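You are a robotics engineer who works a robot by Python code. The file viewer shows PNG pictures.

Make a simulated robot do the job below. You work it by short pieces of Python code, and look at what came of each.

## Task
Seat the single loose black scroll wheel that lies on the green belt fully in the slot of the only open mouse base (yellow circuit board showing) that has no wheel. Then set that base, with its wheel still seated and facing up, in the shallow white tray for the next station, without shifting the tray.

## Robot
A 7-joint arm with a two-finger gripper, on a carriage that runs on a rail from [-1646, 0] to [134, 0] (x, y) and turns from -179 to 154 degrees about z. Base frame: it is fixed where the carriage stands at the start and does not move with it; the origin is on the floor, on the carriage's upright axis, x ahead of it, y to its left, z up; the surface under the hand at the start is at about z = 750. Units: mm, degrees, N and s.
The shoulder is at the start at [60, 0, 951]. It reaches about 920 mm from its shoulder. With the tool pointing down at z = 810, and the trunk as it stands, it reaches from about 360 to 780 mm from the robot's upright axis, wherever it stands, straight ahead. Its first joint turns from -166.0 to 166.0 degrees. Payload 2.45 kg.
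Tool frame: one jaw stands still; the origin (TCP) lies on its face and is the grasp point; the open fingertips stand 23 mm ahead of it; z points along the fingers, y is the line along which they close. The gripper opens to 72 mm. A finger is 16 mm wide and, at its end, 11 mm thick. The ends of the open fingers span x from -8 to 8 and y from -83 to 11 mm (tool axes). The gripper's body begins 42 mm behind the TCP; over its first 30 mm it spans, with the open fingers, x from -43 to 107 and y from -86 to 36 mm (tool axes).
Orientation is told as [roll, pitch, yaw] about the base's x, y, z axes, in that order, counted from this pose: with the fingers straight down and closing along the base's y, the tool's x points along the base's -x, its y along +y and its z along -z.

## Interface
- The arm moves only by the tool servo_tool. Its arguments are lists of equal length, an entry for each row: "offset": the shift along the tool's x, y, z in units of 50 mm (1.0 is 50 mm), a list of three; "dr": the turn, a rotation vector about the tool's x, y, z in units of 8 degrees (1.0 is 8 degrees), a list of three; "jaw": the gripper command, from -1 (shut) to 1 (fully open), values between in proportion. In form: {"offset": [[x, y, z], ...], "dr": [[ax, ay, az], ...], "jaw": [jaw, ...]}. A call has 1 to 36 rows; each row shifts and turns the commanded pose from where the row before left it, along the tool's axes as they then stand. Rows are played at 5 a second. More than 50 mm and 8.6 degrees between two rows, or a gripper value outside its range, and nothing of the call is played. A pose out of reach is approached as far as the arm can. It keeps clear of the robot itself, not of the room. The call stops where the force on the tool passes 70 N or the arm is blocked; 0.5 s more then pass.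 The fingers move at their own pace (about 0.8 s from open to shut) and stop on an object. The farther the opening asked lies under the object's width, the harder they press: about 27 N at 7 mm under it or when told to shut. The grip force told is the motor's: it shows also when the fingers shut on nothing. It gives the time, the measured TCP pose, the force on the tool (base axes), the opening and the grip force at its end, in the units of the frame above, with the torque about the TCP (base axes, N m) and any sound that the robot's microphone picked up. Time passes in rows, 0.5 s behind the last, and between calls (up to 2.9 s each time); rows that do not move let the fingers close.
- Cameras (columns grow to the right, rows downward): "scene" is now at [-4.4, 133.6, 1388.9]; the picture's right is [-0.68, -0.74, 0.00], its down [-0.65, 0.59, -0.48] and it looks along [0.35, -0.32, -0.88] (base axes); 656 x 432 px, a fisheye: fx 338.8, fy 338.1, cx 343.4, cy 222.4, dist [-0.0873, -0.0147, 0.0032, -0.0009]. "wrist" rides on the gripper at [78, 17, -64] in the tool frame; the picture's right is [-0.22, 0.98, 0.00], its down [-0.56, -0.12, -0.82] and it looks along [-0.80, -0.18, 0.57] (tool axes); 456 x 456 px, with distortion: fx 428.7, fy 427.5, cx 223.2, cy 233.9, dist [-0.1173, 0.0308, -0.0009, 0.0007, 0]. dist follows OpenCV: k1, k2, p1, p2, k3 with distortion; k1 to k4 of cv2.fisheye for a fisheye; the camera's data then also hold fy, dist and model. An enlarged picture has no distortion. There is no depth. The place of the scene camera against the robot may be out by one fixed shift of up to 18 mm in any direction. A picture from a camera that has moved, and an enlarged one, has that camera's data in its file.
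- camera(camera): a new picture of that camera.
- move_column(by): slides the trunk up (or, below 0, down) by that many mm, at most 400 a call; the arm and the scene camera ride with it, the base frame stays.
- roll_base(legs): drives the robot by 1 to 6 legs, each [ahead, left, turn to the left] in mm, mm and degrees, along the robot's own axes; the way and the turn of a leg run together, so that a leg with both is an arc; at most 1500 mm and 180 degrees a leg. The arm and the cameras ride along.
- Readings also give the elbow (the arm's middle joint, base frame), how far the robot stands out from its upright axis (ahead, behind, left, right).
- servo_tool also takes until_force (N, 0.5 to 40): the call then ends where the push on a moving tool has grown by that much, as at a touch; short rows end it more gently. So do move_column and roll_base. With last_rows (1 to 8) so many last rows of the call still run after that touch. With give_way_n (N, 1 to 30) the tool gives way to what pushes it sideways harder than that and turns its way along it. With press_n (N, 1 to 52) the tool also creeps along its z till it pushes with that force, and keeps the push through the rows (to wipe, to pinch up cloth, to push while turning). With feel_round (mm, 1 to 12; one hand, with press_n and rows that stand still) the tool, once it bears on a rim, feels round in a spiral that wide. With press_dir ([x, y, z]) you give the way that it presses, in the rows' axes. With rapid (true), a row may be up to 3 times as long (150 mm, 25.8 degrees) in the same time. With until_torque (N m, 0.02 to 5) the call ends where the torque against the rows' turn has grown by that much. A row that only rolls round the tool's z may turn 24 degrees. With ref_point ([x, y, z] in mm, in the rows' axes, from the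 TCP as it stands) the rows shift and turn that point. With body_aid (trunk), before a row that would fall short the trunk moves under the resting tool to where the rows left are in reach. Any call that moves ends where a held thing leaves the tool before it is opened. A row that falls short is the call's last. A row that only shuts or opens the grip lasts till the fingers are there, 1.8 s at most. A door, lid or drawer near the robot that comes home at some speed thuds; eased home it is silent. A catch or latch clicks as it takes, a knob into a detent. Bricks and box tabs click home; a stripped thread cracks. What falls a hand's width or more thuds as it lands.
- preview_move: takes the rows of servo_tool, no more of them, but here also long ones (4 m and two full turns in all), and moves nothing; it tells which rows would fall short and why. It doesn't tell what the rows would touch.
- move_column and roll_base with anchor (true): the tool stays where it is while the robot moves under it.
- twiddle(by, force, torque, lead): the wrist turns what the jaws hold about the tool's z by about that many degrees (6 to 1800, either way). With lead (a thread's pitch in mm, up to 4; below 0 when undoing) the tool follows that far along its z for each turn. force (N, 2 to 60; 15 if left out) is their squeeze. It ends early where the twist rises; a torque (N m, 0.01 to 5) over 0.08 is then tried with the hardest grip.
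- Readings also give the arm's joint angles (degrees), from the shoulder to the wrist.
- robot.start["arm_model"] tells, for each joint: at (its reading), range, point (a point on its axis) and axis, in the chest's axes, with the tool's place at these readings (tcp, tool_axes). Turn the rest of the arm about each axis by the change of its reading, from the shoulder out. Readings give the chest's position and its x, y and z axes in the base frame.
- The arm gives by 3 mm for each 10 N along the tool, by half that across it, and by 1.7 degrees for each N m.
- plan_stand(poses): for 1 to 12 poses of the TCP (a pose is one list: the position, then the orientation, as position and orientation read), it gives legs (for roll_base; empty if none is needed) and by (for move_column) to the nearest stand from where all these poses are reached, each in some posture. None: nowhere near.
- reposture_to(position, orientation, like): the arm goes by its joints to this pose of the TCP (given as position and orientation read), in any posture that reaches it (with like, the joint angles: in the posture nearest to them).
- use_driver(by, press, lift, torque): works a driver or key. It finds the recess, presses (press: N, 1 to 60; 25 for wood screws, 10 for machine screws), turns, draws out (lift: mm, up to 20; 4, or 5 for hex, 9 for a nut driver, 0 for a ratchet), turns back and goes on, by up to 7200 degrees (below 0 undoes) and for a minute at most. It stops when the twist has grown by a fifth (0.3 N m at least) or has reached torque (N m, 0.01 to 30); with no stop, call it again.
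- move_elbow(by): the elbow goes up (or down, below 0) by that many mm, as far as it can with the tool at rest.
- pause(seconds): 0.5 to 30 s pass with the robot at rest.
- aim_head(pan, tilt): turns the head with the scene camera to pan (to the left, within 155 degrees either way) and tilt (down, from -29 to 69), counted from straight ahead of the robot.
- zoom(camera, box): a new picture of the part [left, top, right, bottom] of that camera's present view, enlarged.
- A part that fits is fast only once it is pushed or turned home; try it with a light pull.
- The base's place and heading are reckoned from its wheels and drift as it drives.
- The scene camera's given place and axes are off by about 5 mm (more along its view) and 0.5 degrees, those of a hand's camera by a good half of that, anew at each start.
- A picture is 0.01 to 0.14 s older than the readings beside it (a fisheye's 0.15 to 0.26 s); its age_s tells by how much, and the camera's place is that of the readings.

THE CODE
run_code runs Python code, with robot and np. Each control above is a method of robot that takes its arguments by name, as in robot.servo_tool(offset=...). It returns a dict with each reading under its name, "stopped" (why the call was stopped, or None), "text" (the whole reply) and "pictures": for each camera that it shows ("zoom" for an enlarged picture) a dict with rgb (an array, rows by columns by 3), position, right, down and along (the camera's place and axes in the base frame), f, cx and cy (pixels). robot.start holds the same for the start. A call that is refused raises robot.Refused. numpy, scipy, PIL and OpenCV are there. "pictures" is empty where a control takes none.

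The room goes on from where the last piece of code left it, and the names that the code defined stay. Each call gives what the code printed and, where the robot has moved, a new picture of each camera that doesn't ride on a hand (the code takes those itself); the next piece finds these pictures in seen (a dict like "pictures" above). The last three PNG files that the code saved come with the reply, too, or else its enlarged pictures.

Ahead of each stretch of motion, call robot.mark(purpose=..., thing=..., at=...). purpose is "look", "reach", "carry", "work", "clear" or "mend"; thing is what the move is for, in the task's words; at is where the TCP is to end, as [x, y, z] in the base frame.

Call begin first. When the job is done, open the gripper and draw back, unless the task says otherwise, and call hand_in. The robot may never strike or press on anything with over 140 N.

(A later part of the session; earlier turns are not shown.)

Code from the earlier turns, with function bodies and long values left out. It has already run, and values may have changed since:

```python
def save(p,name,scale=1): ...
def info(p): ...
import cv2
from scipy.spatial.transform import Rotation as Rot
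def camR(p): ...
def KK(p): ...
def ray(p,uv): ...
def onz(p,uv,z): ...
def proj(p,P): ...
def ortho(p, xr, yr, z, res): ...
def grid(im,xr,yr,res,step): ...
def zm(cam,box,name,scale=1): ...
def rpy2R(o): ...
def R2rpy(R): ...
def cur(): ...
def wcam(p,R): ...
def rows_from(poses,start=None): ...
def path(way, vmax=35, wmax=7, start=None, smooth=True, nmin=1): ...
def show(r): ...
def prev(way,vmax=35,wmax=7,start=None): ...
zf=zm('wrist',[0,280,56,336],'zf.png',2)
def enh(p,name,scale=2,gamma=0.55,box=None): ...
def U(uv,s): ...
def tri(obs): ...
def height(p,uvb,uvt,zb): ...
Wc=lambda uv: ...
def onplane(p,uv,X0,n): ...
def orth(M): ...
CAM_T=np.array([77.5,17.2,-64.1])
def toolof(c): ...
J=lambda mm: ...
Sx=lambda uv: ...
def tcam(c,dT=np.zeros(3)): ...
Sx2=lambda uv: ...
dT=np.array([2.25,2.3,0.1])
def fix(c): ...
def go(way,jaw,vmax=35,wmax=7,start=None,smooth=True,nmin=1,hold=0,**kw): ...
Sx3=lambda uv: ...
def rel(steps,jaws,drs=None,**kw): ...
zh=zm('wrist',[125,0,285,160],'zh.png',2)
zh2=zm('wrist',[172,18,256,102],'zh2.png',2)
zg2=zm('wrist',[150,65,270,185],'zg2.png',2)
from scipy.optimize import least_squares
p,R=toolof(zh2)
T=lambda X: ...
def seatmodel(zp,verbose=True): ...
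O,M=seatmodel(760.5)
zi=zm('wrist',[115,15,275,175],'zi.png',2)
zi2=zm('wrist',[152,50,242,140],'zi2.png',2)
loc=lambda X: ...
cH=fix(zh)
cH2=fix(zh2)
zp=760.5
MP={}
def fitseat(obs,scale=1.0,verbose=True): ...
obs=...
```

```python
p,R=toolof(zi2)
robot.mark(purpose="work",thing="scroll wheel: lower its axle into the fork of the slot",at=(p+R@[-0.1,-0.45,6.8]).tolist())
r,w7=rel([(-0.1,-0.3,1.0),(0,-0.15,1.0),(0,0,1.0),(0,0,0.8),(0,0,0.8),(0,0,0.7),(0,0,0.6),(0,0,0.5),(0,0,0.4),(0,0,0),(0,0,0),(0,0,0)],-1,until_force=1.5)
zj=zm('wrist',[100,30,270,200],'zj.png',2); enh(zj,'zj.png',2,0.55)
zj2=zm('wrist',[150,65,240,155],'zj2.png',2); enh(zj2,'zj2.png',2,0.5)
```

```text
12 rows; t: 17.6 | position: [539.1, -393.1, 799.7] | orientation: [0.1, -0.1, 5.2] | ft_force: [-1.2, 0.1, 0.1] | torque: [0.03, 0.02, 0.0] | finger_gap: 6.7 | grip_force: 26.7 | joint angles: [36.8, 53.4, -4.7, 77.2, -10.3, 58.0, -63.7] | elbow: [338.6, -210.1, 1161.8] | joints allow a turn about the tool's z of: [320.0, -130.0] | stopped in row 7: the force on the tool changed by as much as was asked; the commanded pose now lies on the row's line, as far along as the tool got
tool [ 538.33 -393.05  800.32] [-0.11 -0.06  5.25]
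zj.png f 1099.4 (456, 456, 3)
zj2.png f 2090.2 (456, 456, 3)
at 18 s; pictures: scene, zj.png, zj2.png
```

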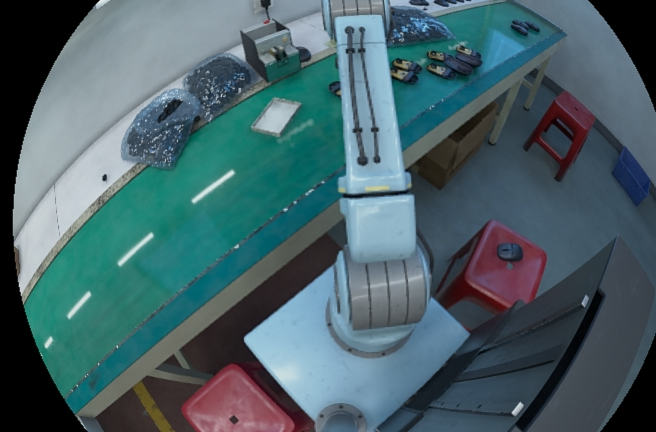

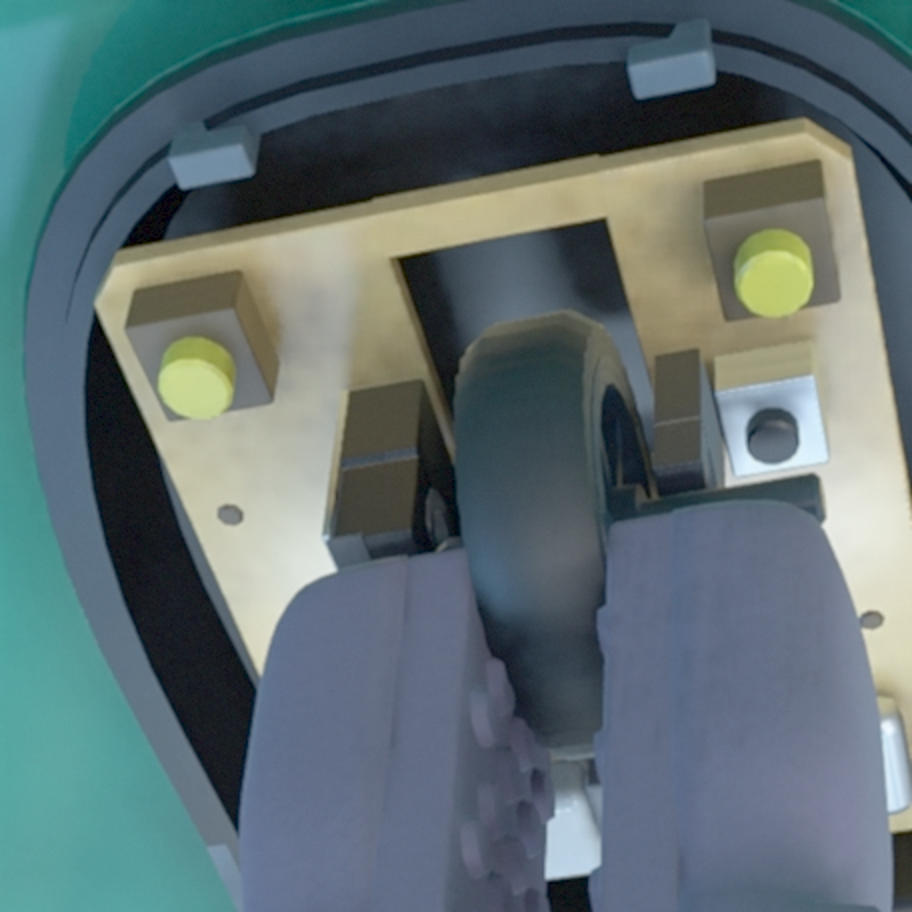

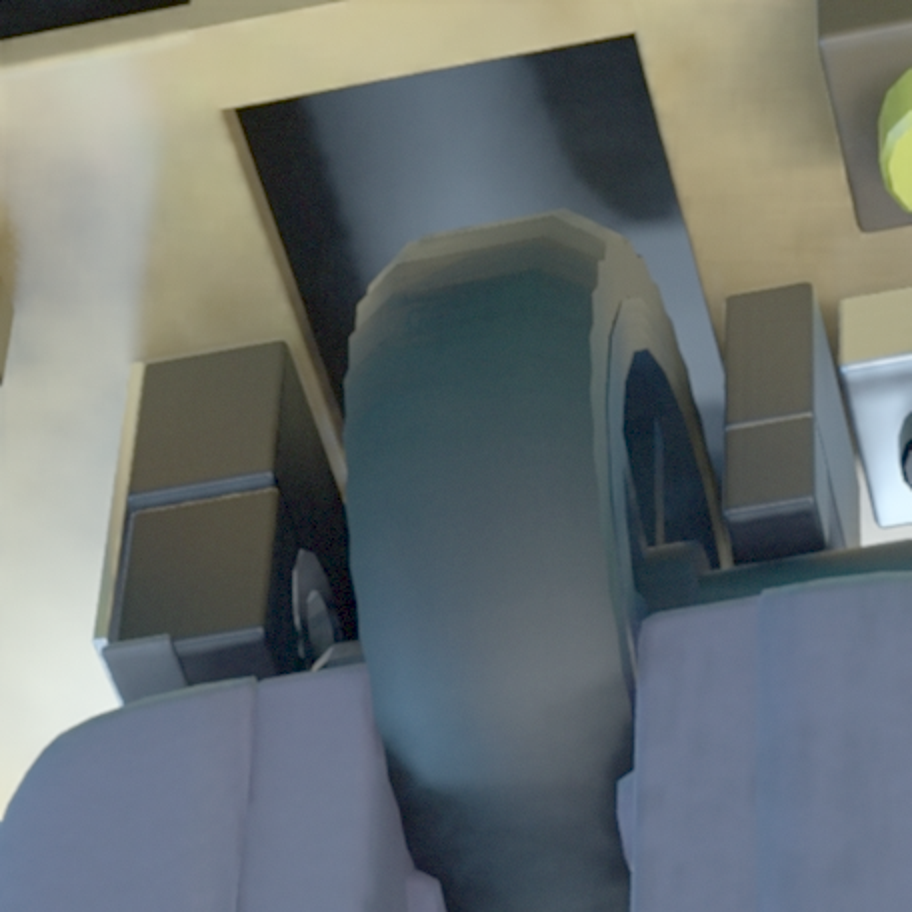

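```python
obs=[(zj,dict(holeL=(230,514),holeR2=(871,620),cL=(93,303),cR=(853,158))),(zj2,dict(sL=(220,110),sR=(636,33),f0i=(726,298),f0o=(812,282),e0=(287,340),e0o=(131,364),ffi=(725,428),ffo=(812,413),fti=(724,510),fto=(815,496),ef=(274,472),et=(94,641),eti=(263,629)))]
for sc in (1.008,1.0,0.992,0.984): x,seat=fitseat(obs,sc)
print(onz(tcam(zj,dT),U([(812,475),(636,504)],2),29.3), onz(tcam(zj2,dT),U([(700,571),(334,644),(312,670)],2),29.3))
print(onz(tcam(zi,dT),U([(779,587),(597,617)],2),29.3), onz(tcam(zi2,dT),U([(677,724),(315,796),(293,820)],2),29.3))
x,seat=fitseat(obs,1.0); Mx=Rot.from_euler('z',x[3],degrees=True).as_matrix()
print((proj(fix(zj2),[x[:3]+Mx@q for q in [(-1.57,6.5,9.46),(-1.57,9.0,9.46),(0.3,-6.46,7.4)]])+0.5)*2-0.5)
```

```text
scale 1.008 pose [ 537.26 -397.21  760.93    4.48] seat in tool [ 1.18 -3.97 31.99] rms px 0.7
scale 1.0 pose [ 536.62 -397.08  761.74    4.48] seat in tool [ 1.8  -3.78 31.23] rms px 0.7
scale 0.992 pose [ 535.98 -396.95  762.56    4.48] seat in tool [ 2.43 -3.59 30.47] rms px 0.7
scale 0.984 pose [ 535.35 -396.82  763.38    4.48] seat in tool [ 3.05 -3.41 29.7 ] rms px 0.7
[[ 3.05 10.78 29.3 ]
 [ 3.21  1.25 29.3 ]] [[  3.4    1.56  29.3 ]
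 [  3.14  -9.27  29.3 ]
 [  2.35 -10.18  29.3 ]]
[[ 3.02 10.95 29.3 ]
 [ 3.18  1.61 29.3 ]] [[  3.33   1.5   29.3 ]
 [  3.07  -9.3   29.3 ]
 [  2.35 -10.19  29.3 ]]
scale 1.0 pose [ 536.62 -397.08  761.74    4.48] seat in tool [ 1.8  -3.78 31.23] rms px 0.7
[[738.51 563.55]
 [826.04 548.98]
 [317.42 638.54]]
at 18 s; pictures: none, as the robot has not moved
```

```python
r=robot.pause(seconds=0.5); print(r['text'])
zj3=zm('wrist',[205,100,255,150],'zj3.png',2); enh(zj3,'zj3.png',2,0.45)
print(toolof(zj3)[0])
```

```text
t: 18.1
position: [539.2, -393.1, 799.7]
orientation: [0.1, -0.1, 5.2]
ft_force: [0.8, -0.8, 0.5]
mean force: [-0.04, 0.6, 0.25]
torque: [0.0, 0.02, 0.02]
finger_gap: 6.7
grip_force: 26.4
joint angles: [36.8, 53.4, -4.7, 77.2, -10.3, 58.0, -63.7]
elbow: [338.6, -210.1, 1161.8]
trunk travel left (down, up): [-434.0, 156.0]
robot x, y, heading: [-0.8, 1.2, -0.0]
stands out: [603.0, 1856.0, 221.0, 473.0]
chest position: [0.1, 1.1, 950.9]
chest axes: [[1.0, 0.0, 0.0], [0.0, 1.0, 0.0], [0.0, 0.0, 1.0]]
head pan, tilt: [-42.6, 61.3]
zj3.png f 3808.0 (456, 456, 3)
[ 538.33 -393.05  800.32]
at 18 s; pictures: scene, zj3.png
```

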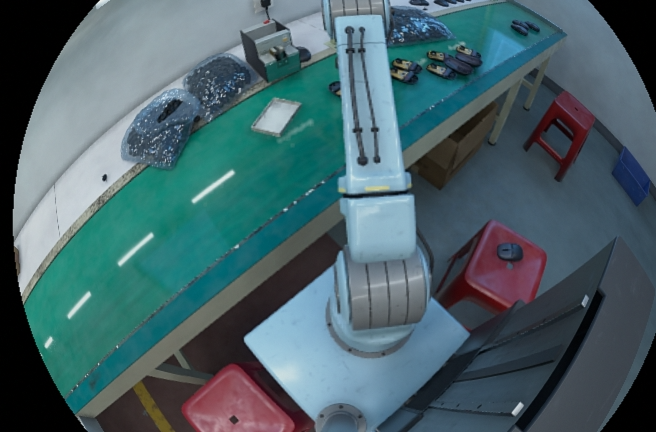

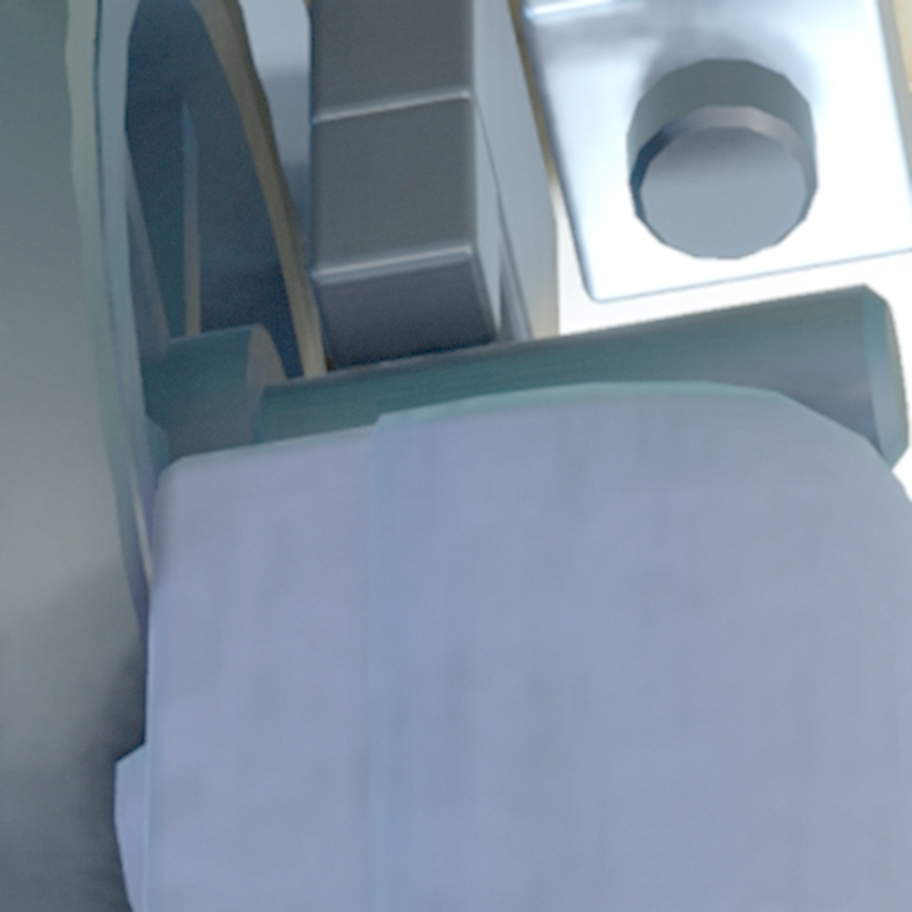

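```python
r,w8=rel([(-0.3,0,0.3),(-0.2,0,0.5),(0,0,0.5),(0,0,0.5),(0,0,0.4),(0,0,0.4),(0,0,0.4),(0,0,0.4),(0,0,0.4),(0,0,0.3),(0,0,0),(0,0,0),(0,0,0)],-1,until_force=2.5)
zk=zm('wrist',[100,30,270,200],'zk.png',2); enh(zk,'zk.png',2,0.55)
zk2=zm('wrist',[150,65,240,155],'zk2.png',2); enh(zk2,'zk2.png',2,0.5)
```

```text
13 rows; t: 19.9 | position: [539.1, -393.1, 799.7] | orientation: [0.1, -0.1, 5.2] | ft_force: [0.8, -0.7, 0.3] | torque: [0.01, 0.0, 0.04] | finger_gap: 6.7 | grip_force: 26.8 | joint angles: [36.8, 53.4, -4.7, 77.2, -10.3, 57.9, -63.6] | elbow: [338.6, -210.1, 1161.8] | joints allow a turn about the tool's z of: [320.0, -130.0] | stopped in row 6: the force on the tool changed by as much as was asked; the commanded pose now lies on the row's line, as far along as the tool got
tool [ 538.34 -393.06  800.34] [-0.12 -0.07  5.25]
zk.png f 1099.4 (456, 456, 3)
zk2.png f 2090.2 (456, 456, 3)
at 20 s; pictures: scene, zk.png, zk2.png
```

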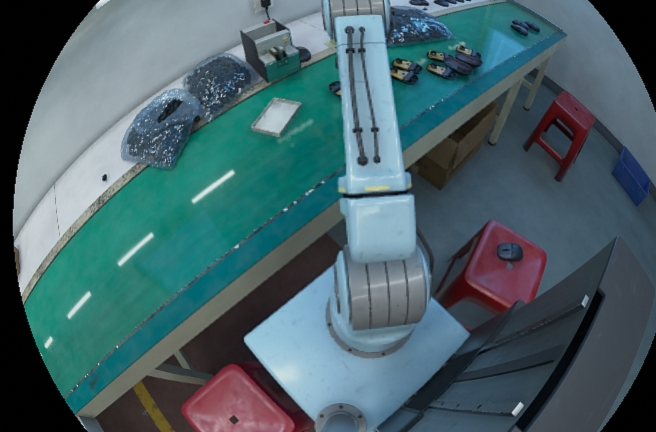

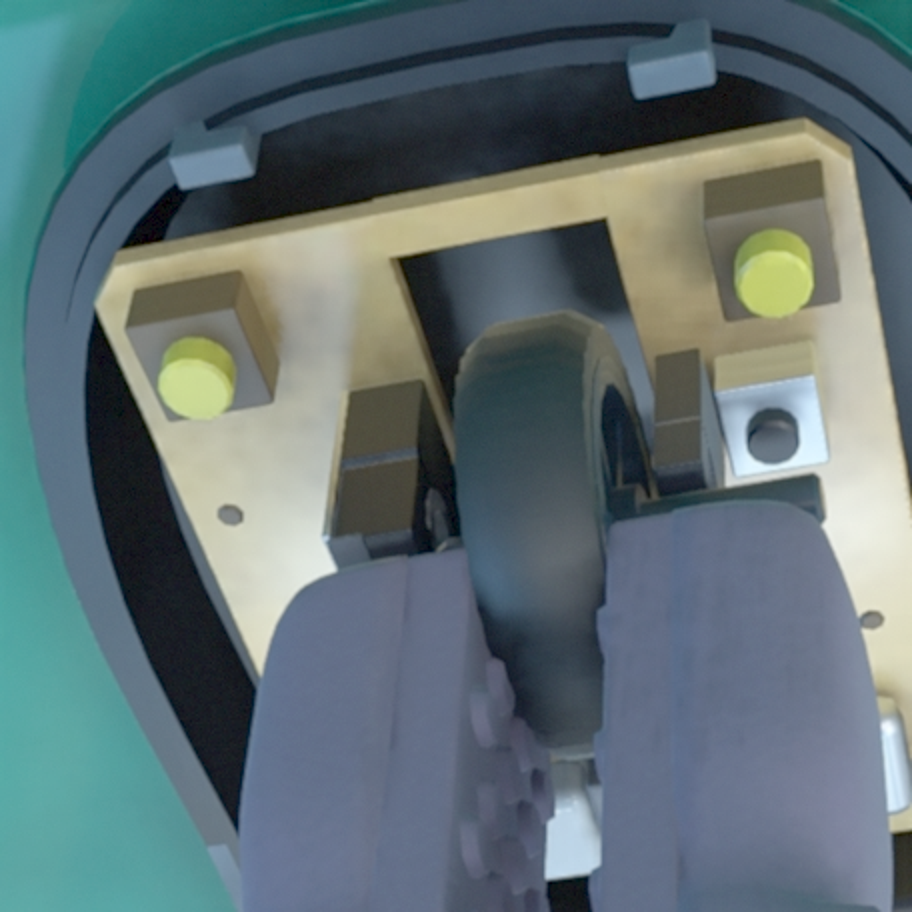

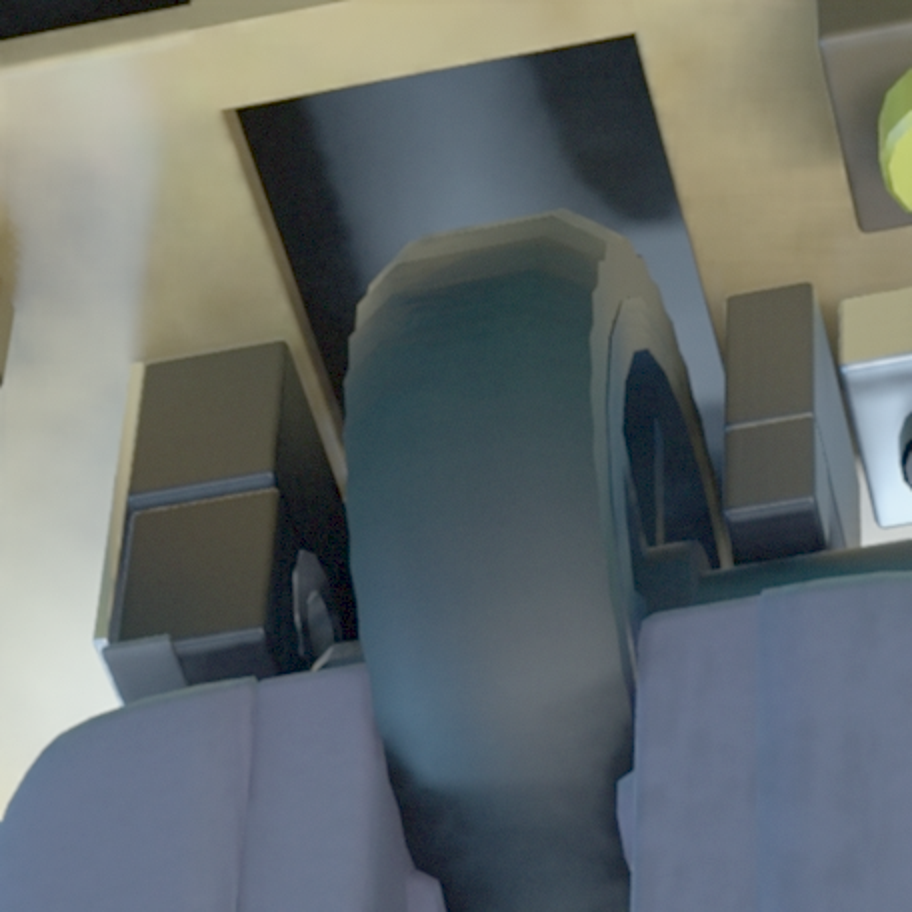

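```python
def track(z_a,z_b,pts,half=14,search=40):
    ga=cv2.cvtColor((255*(z_a['rgb']/255.)**0.55).astype(np.uint8),cv2.COLOR_RGB2GRAY); gb=cv2.cvtColor((255*(z_b['rgb']/255.)**0.55).astype(np.uint8),cv2.COLOR_RGB2GRAY)
    ga=cv2.resize(ga,None,fx=2,fy=2,interpolation=cv2.INTER_CUBIC); gb=cv2.resize(gb,None,fx=2,fy=2,interpolation=cv2.INTER_CUBIC)
    pad=2*(half+search); ga=cv2.copyMakeBorder(ga,pad,pad,pad,pad,cv2.BORDER_REPLICATE); gb=cv2.copyMakeBorder(gb,pad,pad,pad,pad,cv2.BORDER_REPLICATE)
    out={}
    for n,(u,v) in pts.items():
        u0,v0=int(round(u))+pad,int(round(v))+pad; h=2*half; s=2*search
        m=cv2.matchTemplate(gb[v0-h-s:v0+h+s+1,u0-h-s:u0+h+s+1],ga[v0-h:v0+h+1,u0-h:u0+h+1],cv2.TM_CCOEFF_NORMED)
        _,mx,_,(a_,b_)=cv2.minMaxLoc(m); out[n]=(u+a_-s,v+b_-s)
    return out
REF=dict(holeL=(230,514),cL=(93,303),cR=(853,158),sL=(390,259),sR=(607,218),f0o=(700,349),e0=(424,379))
def seatnow(z,sc=1.0):
    t=track(zj,z,REF); print({n:(t[n][0]-REF[n][0],t[n][1]-REF[n][1]) for n in t})
    return fitseat([(z,t)],sc)
seatnow(zk)
r,w9=rel([(-0.4,0.15,0),(-0.4,0.15,0),(-0.2,0.1,0.2),(0,0,0.5),(0,0,0.6),(0,0,0.6),(0,0,0.6),(0,0,0.5),(0,0,0.5),(0,0,0.5),(0,0,0.5),(0,0,0.4),(0,0,0),(0,0,0)],-1,until_force=3)
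zl=zm('wrist',[100,30,270,200],'zl.png',2); enh(zl,'zl.png',2,0.55)
zl2=zm('wrist',[150,65,240,155],'zl2.png',2); enh(zl2,'zl2.png',2,0.5)
seatnow(zl)
```

```text
{'holeL': (0, 0), 'cL': (0, 0), 'cR': (0, 0), 'sL': (0, 0), 'sR': (0, 0), 'f0o': (0, 0), 'e0': (0, 0)}
scale 1.0 pose [ 536.66 -397.11  761.78    4.4 ] seat in tool [ 1.78 -3.79 31.21] rms px 0.49
14 rows; t: 22.6 | position: [541.0, -392.6, 796.7] | orientation: [0.1, -0.1, 5.2] | ft_force: [0.2, -0.4, 0.4] | torque: [-0.02, -0.02, 0.0] | finger_gap: 6.7 | grip_force: 25.8 | joint angles: [36.7, 53.8, -4.7, 76.9, -10.3, 57.8, -63.5] | elbow: [338.0, -213.9, 1161.4] | joints allow a turn about the tool's z of: [320.0, -130.0] | stopped in row 11: the force on the tool changed by as much as was asked; the commanded pose now lies on the row's line, as far along as the tool got
tool [ 540.76 -391.29  796.91] [-0.04  0.01  5.32]
zl.png f 1099.4 (456, 456, 3)
zl2.png f 2090.2 (456, 456, 3)
{'holeL': (-17, 22), 'cL': (-22, 20), 'cR': (-6, 14), 'sL': (-16, 18), 'sR': (-12, 17), 'f0o': (-8, 19), 'e0': (-14, 20)}
scale 1.0 pose [ 537.89 -395.62  761.45    4.67] seat in tool [ 2.95 -4.02 28.11] rms px 0.53
at 23 s; pictures: scene, zl.png, zl2.png
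```

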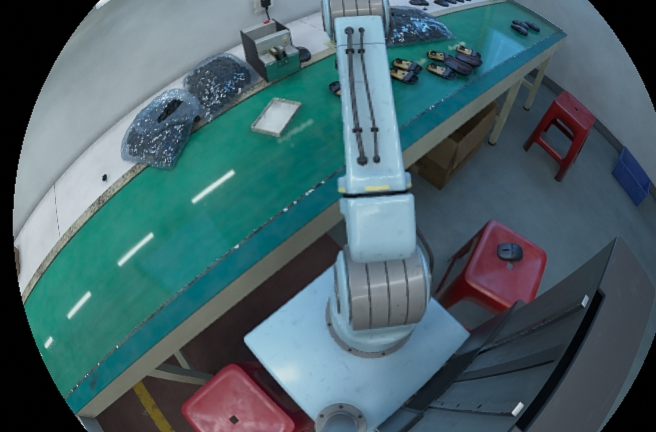

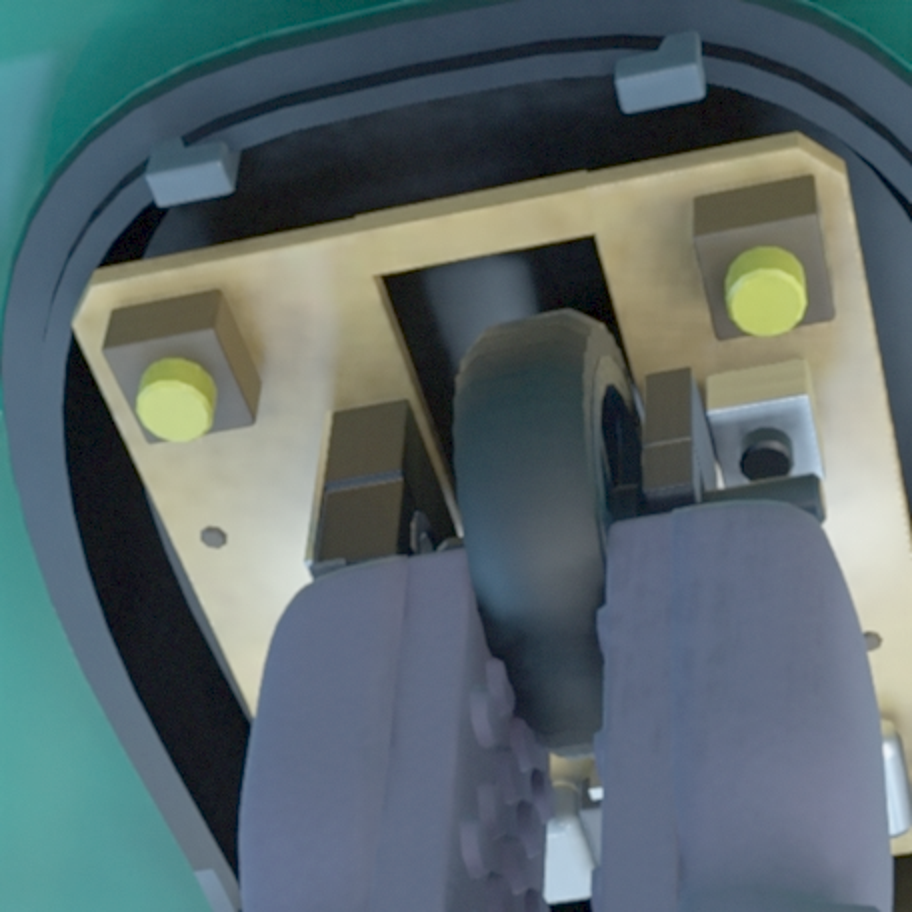

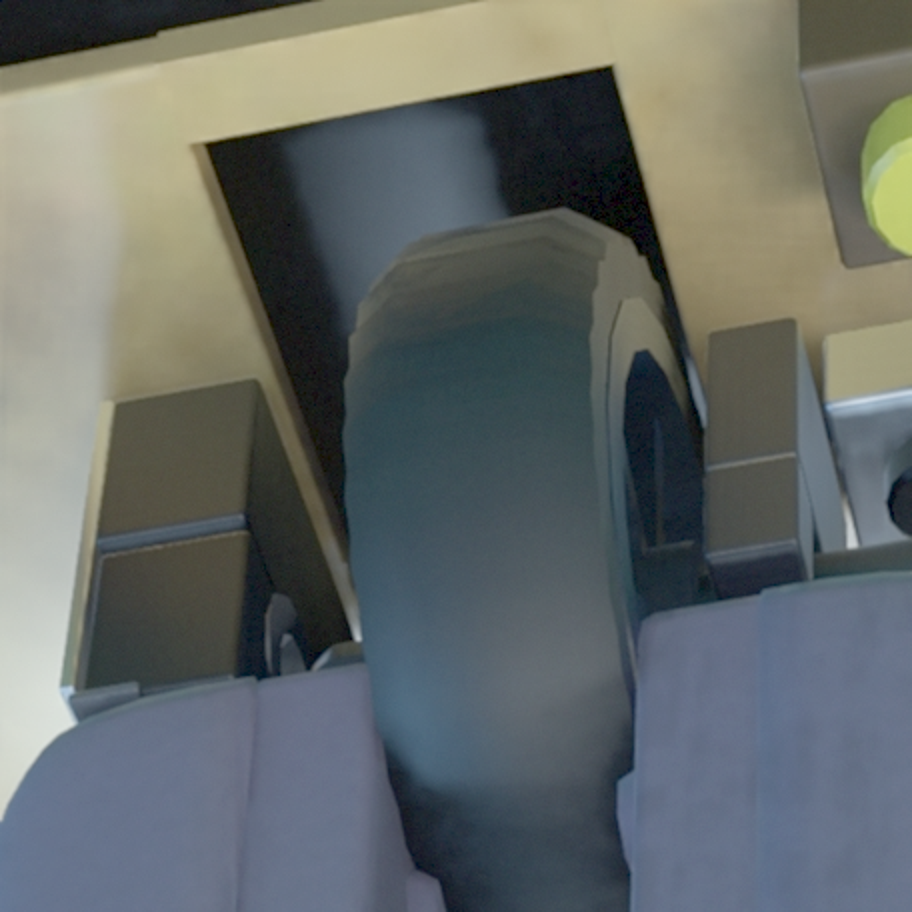

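```python
p,R=toolof(zl)
robot.mark(purpose="work",thing="scroll wheel: push its stub home into the encoder",at=(p+R@[0.3,-3.2,0]).tolist())
r,w10=rel([(0.15,-0.4,0),(0.15,-0.5,0),(0,-0.6,0),(0,-0.6,0),(0,-0.6,0),(0,-0.5,0),(0,-0.3,0),(0,0,0),(0,0,0)],-1,until_force=4)
zm_=zm('wrist',[100,30,270,200],'zm.png',2); enh(zm_,'zm.png',2,0.55)
zm2=zm('wrist',[150,65,240,155],'zm2.png',2); enh(zm2,'zm2.png',2,0.5)
seatnow(zm_)
```

```text
9 rows; t: 24.6 | position: [541.3, -396.5, 796.5] | orientation: [0.1, -0.1, 5.2] | ft_force: [0.5, 0.4, 1.1] | mean force: [-0.28, 0.15, 0.25] | torque: [-0.01, -0.02, 0.01] | finger_gap: 6.7 | grip_force: 26.8 | joint angles: [36.9, 54.0, -4.7, 76.4, -10.4, 58.1, -63.8] | elbow: [337.9, -211.6, 1155.3] | joints allow a turn about the tool's z of: [320.0, -130.0]
tool [ 540.06 -396.16  795.84] [-0.05 -0.09  5.27]
zm.png f 1099.4 (456, 456, 3)
zm2.png f 2090.2 (456, 456, 3)
{'holeL': (17, 24), 'cL': (11, 24), 'cR': (23, 7), 'sL': (15, 18), 'sR': (18, 13), 'f0o': (22, 14), 'e0': (2, -18)}
scale 1.0 pose [ 537.73 -399.02  759.35    5.2 ] seat in tool [ 2.34 -2.58 29.14] rms px 4.88
at 25 s; pictures: scene, zm.png, zm2.png
```

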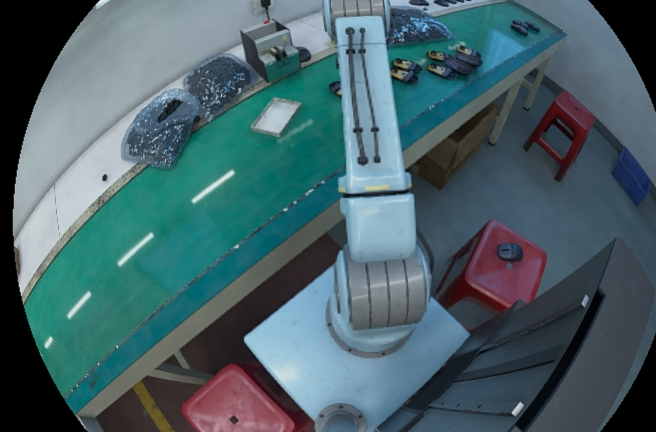

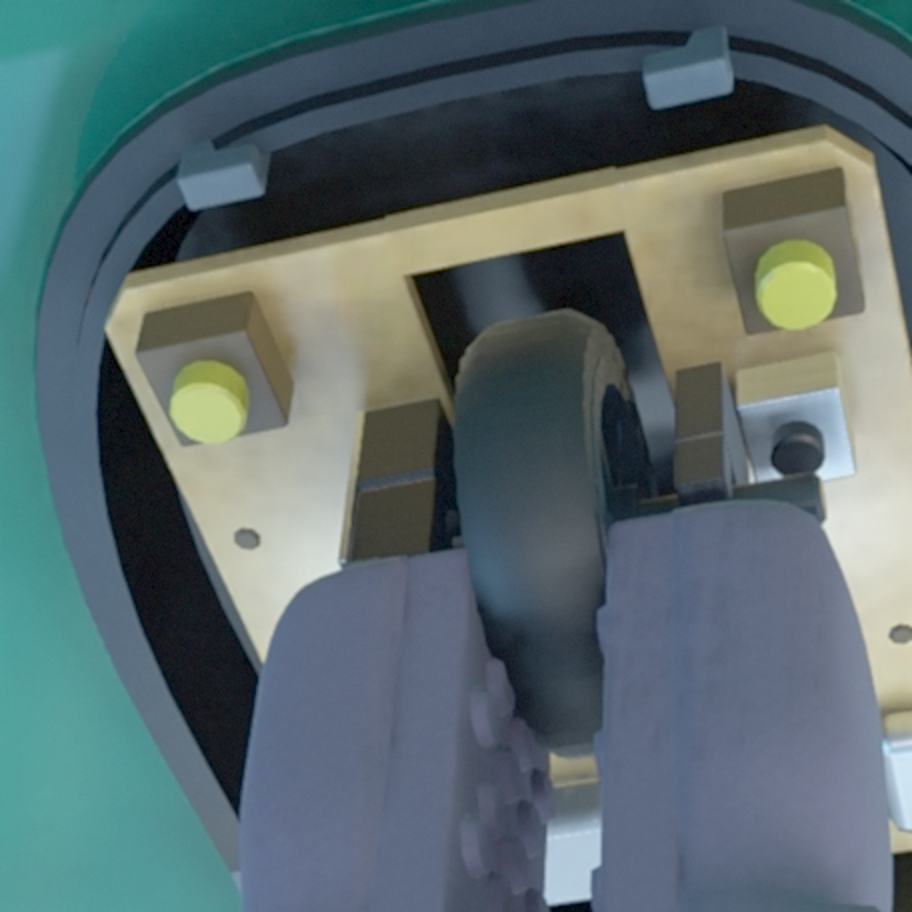

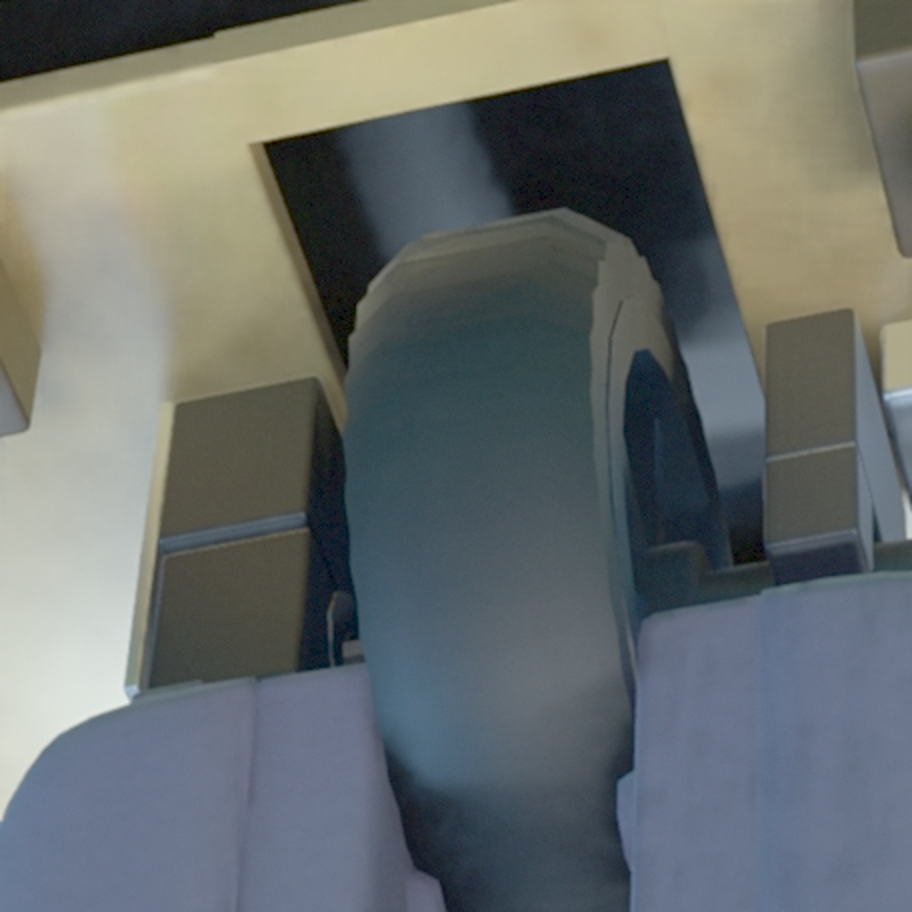

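```python
obsm=[(zm_,dict(holeL=(247,538),holeR2=(901,634),cL=(104,327),cR=(876,165))),(zm2,dict(sL=(249,144),sR=(669,58),f0i=(766,326),f0o=(854,308),e0=(317,377),e0o=(163,404),ffi=(765,460),ffo=(856,443),fti=(764,546),fto=(859,529),ef=(305,512),et=(125,688)))]
obsl=[(zl,dict(holeL=(213,536),cL=(71,323),cR=(847,172))),(zl2,dict(sL=(191,144),sR=(613,66),f0i=(708,333),f0o=(796,317),e0=(258,379),e0o=(101,403),ffi=(705,468),ffo=(797,454),fti=(703,556),fto=(799,540),ef=(244,514),et=(60,688)))]
for o_ in (obsl,obsm):
    for sc in (1.0,1.008,1.014): fitseat(o_,sc)
# wheel face (fork side) from its inner rim, in the tool frame
pts=U([(643,350),(627,385),(623,440),(628,510),(668,380),(695,440),(712,510)],2)
for zc in (28.5,29.3):
    c=tcam(zj2,dT); 
    def res(x):
        L=onplane(c,pts,np.array([0,x[1],0]),np.array([0,1.,0])); return np.hypot(L[:,0]-x[0],L[:,2]-zc)-7.65
    s=least_squares(res,[1.5,0.3]); print(zc,s.x,s.fun)
enh(zf,'zf_e.png',5,0.5,(0,130,190,350))
```

```text
scale 1.0 pose [ 537.84 -395.64  761.5     4.65] seat in tool [ 3.   -4.03 28.06] rms px 0.74
scale 1.008 pose [ 538.47 -395.77  760.71    4.65] seat in tool [ 2.39 -4.22 28.79] rms px 0.74
scale 1.014 pose [ 538.94 -395.87  760.11    4.65] seat in tool [ 1.93 -4.36 29.34] rms px 0.74
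scale 1.0 pose [ 537.51 -398.81  760.06    5.65] seat in tool [ 2.54 -2.36 28.43] rms px 0.69
scale 1.008 pose [ 538.14 -398.93  759.27    5.65] seat in tool [ 1.92 -2.53 29.17] rms px 0.69
scale 1.014 pose [ 538.61 -399.02  758.67    5.65] seat in tool [ 1.45 -2.66 29.72] rms px 0.69
28.5 [2.65 1.11] [-0.45 -0.14  0.4   0.55 -0.43  0.49  0.49]
29.3 [2.09 0.96] [-0.48 -0.14  0.42  0.59 -0.44  0.51  0.53]
at 25 s; pictures: zf_e.png
```

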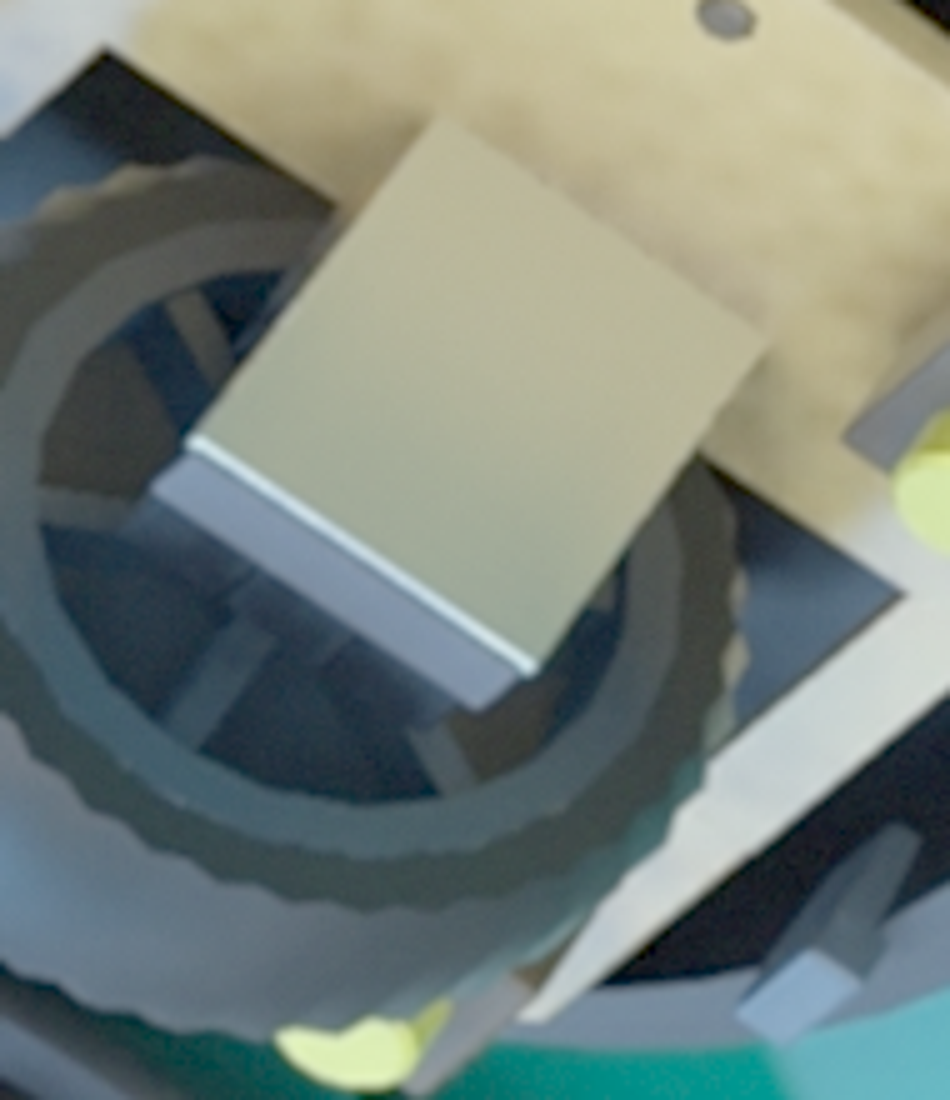

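```python
p,R=toolof(zm_)
robot.mark(purpose="work",thing="scroll wheel: push its stub home into the encoder",at=(p+R@[0,-1.6,-0.3]).tolist())
r,w11=rel([(0,-0.1,-0.35),(0,-0.4,-0.05),(0,-0.5,0),(0,-0.4,0),(0,-0.3,0),(0,0,0),(0,0,0),(0,0,0)],-1,until_force=4)
zn=zm('wrist',[100,30,270,200],'zn.png',2); enh(zn,'zn.png',2,0.55)
zn2=zm('wrist',[150,65,240,155],'zn2.png',2); enh(zn2,'zn2.png',2,0.5)
del REF['e0']
seatnow(zm_,1.009); seatnow(zn,1.009)
print(track(zm2,zn2,obsm[1][1]))
```

```text
8 rows; t: 26.4 | position: [539.9, -396.9, 798.5] | orientation: [0.1, -0.1, 5.2] | ft_force: [-0.6, 0.0, 0.1] | mean force: [-0.04, 0.0, -0.09] | torque: [0.01, 0.02, 0.04] | finger_gap: 6.7 | grip_force: 26.7 | joint angles: [37.1, 54.1, -4.7, 76.1, -10.5, 58.5, -64.0] | elbow: [336.4, -214.7, 1159.0] | joints allow a turn about the tool's z of: [320.0, -130.0]
tool [ 540.51 -397.97  797.18] [-0.07  0.03  5.21]
zn.png f 1099.4 (456, 456, 3)
zn2.png f 2090.2 (456, 456, 3)
{'holeL': (17, 24), 'cL': (11, 24), 'cR': (23, 7), 'sL': (15, 18), 'sR': (18, 13), 'f0o': (22, 14)}
scale 1.009 pose [ 538.25 -398.94  759.15    5.6 ] seat in tool [ 1.81 -2.55 29.27] rms px 0.45
{'holeL': (13, 36), 'cL': (1, 42), 'cR': (-4, 6), 'sL': (-3, 28), 'sR': (-5, 18), 'f0o': (5, 14)}
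scale 1.009 pose [ 539.32 -401.61  759.88    7.39] seat in tool [ 1.2  -3.45 29.89] rms px 0.42
{'sL': (215, 163), 'sR': (626, 67), 'f0i': (734, 328), 'f0o': (820, 310), 'e0': (292, 393), 'e0o': (141, 423), 'ffi': (741, 461), 'ffo': (821, 444), 'fti': (731, 547), 'fto': (826, 529), 'ef': (280, 527), 'et': (103, 697)}
at 26 s; pictures: scene, zn.png, zn2.png
```

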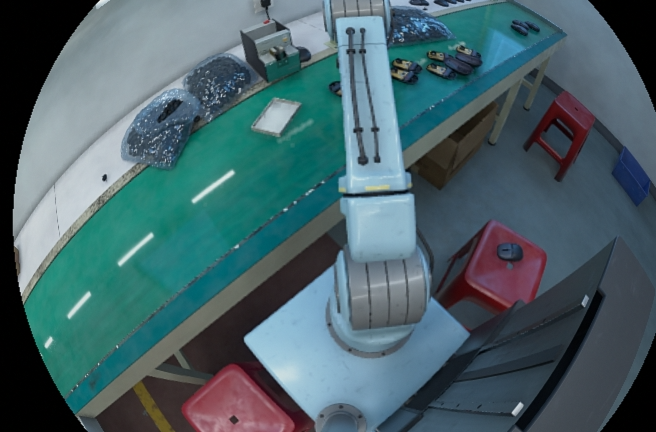

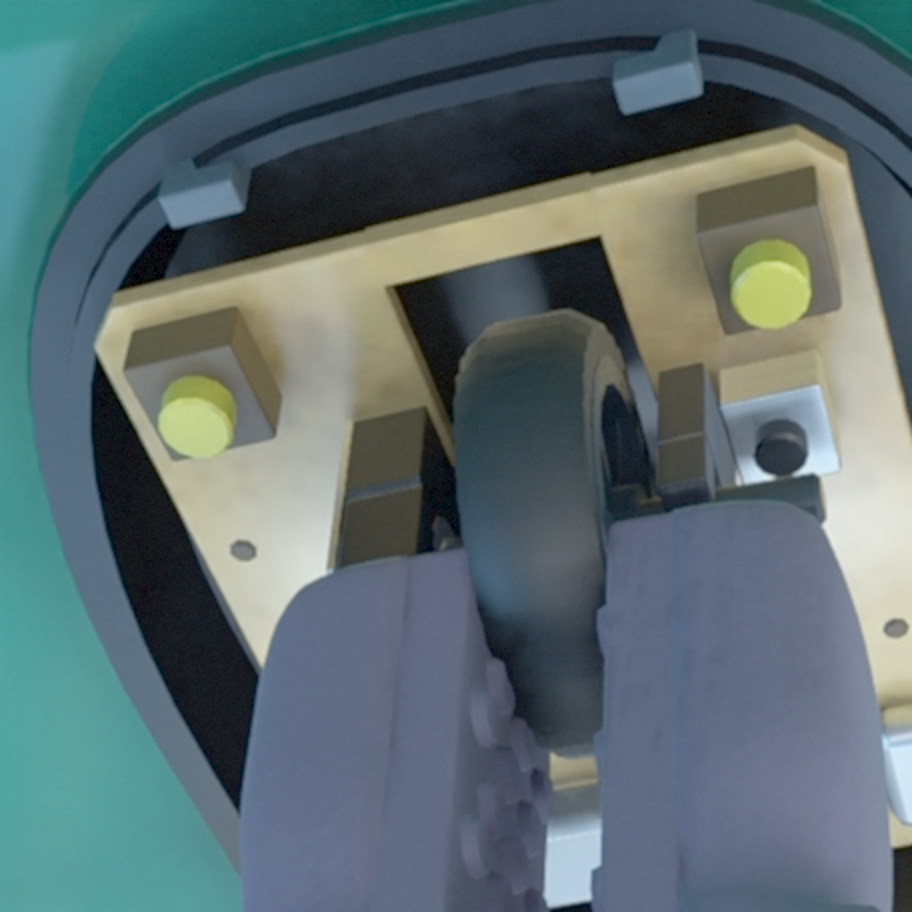

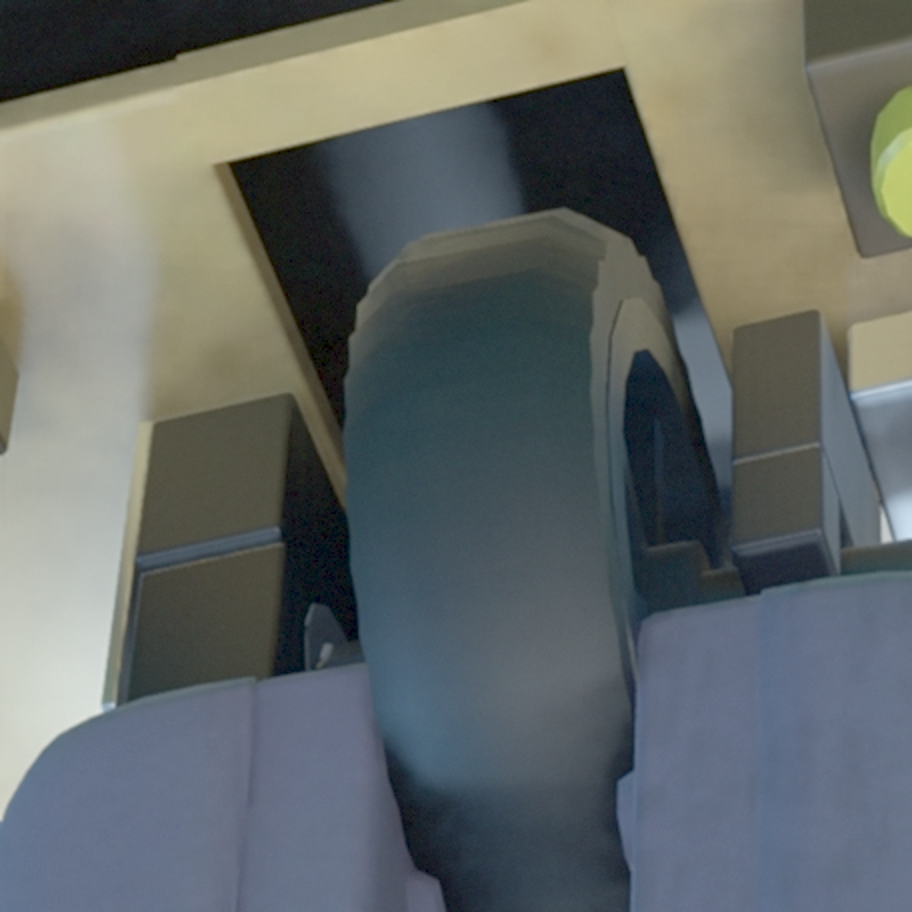

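```python
save(w11,'w11.png',2)
zo=zm('wrist',[168,112,208,152],'zo.png',2); enh(zo,'zo.png',2,0.4)
zsb=zm('scene',[320,72,356,108],'zsb.png',1.3)
```

```text
zo.png f 4753.8 (456, 456, 3)
zsb.png f 2447.2 (656, 656, 3)
at 26 s; pictures: w11.png, zo.png, zsb.png
```

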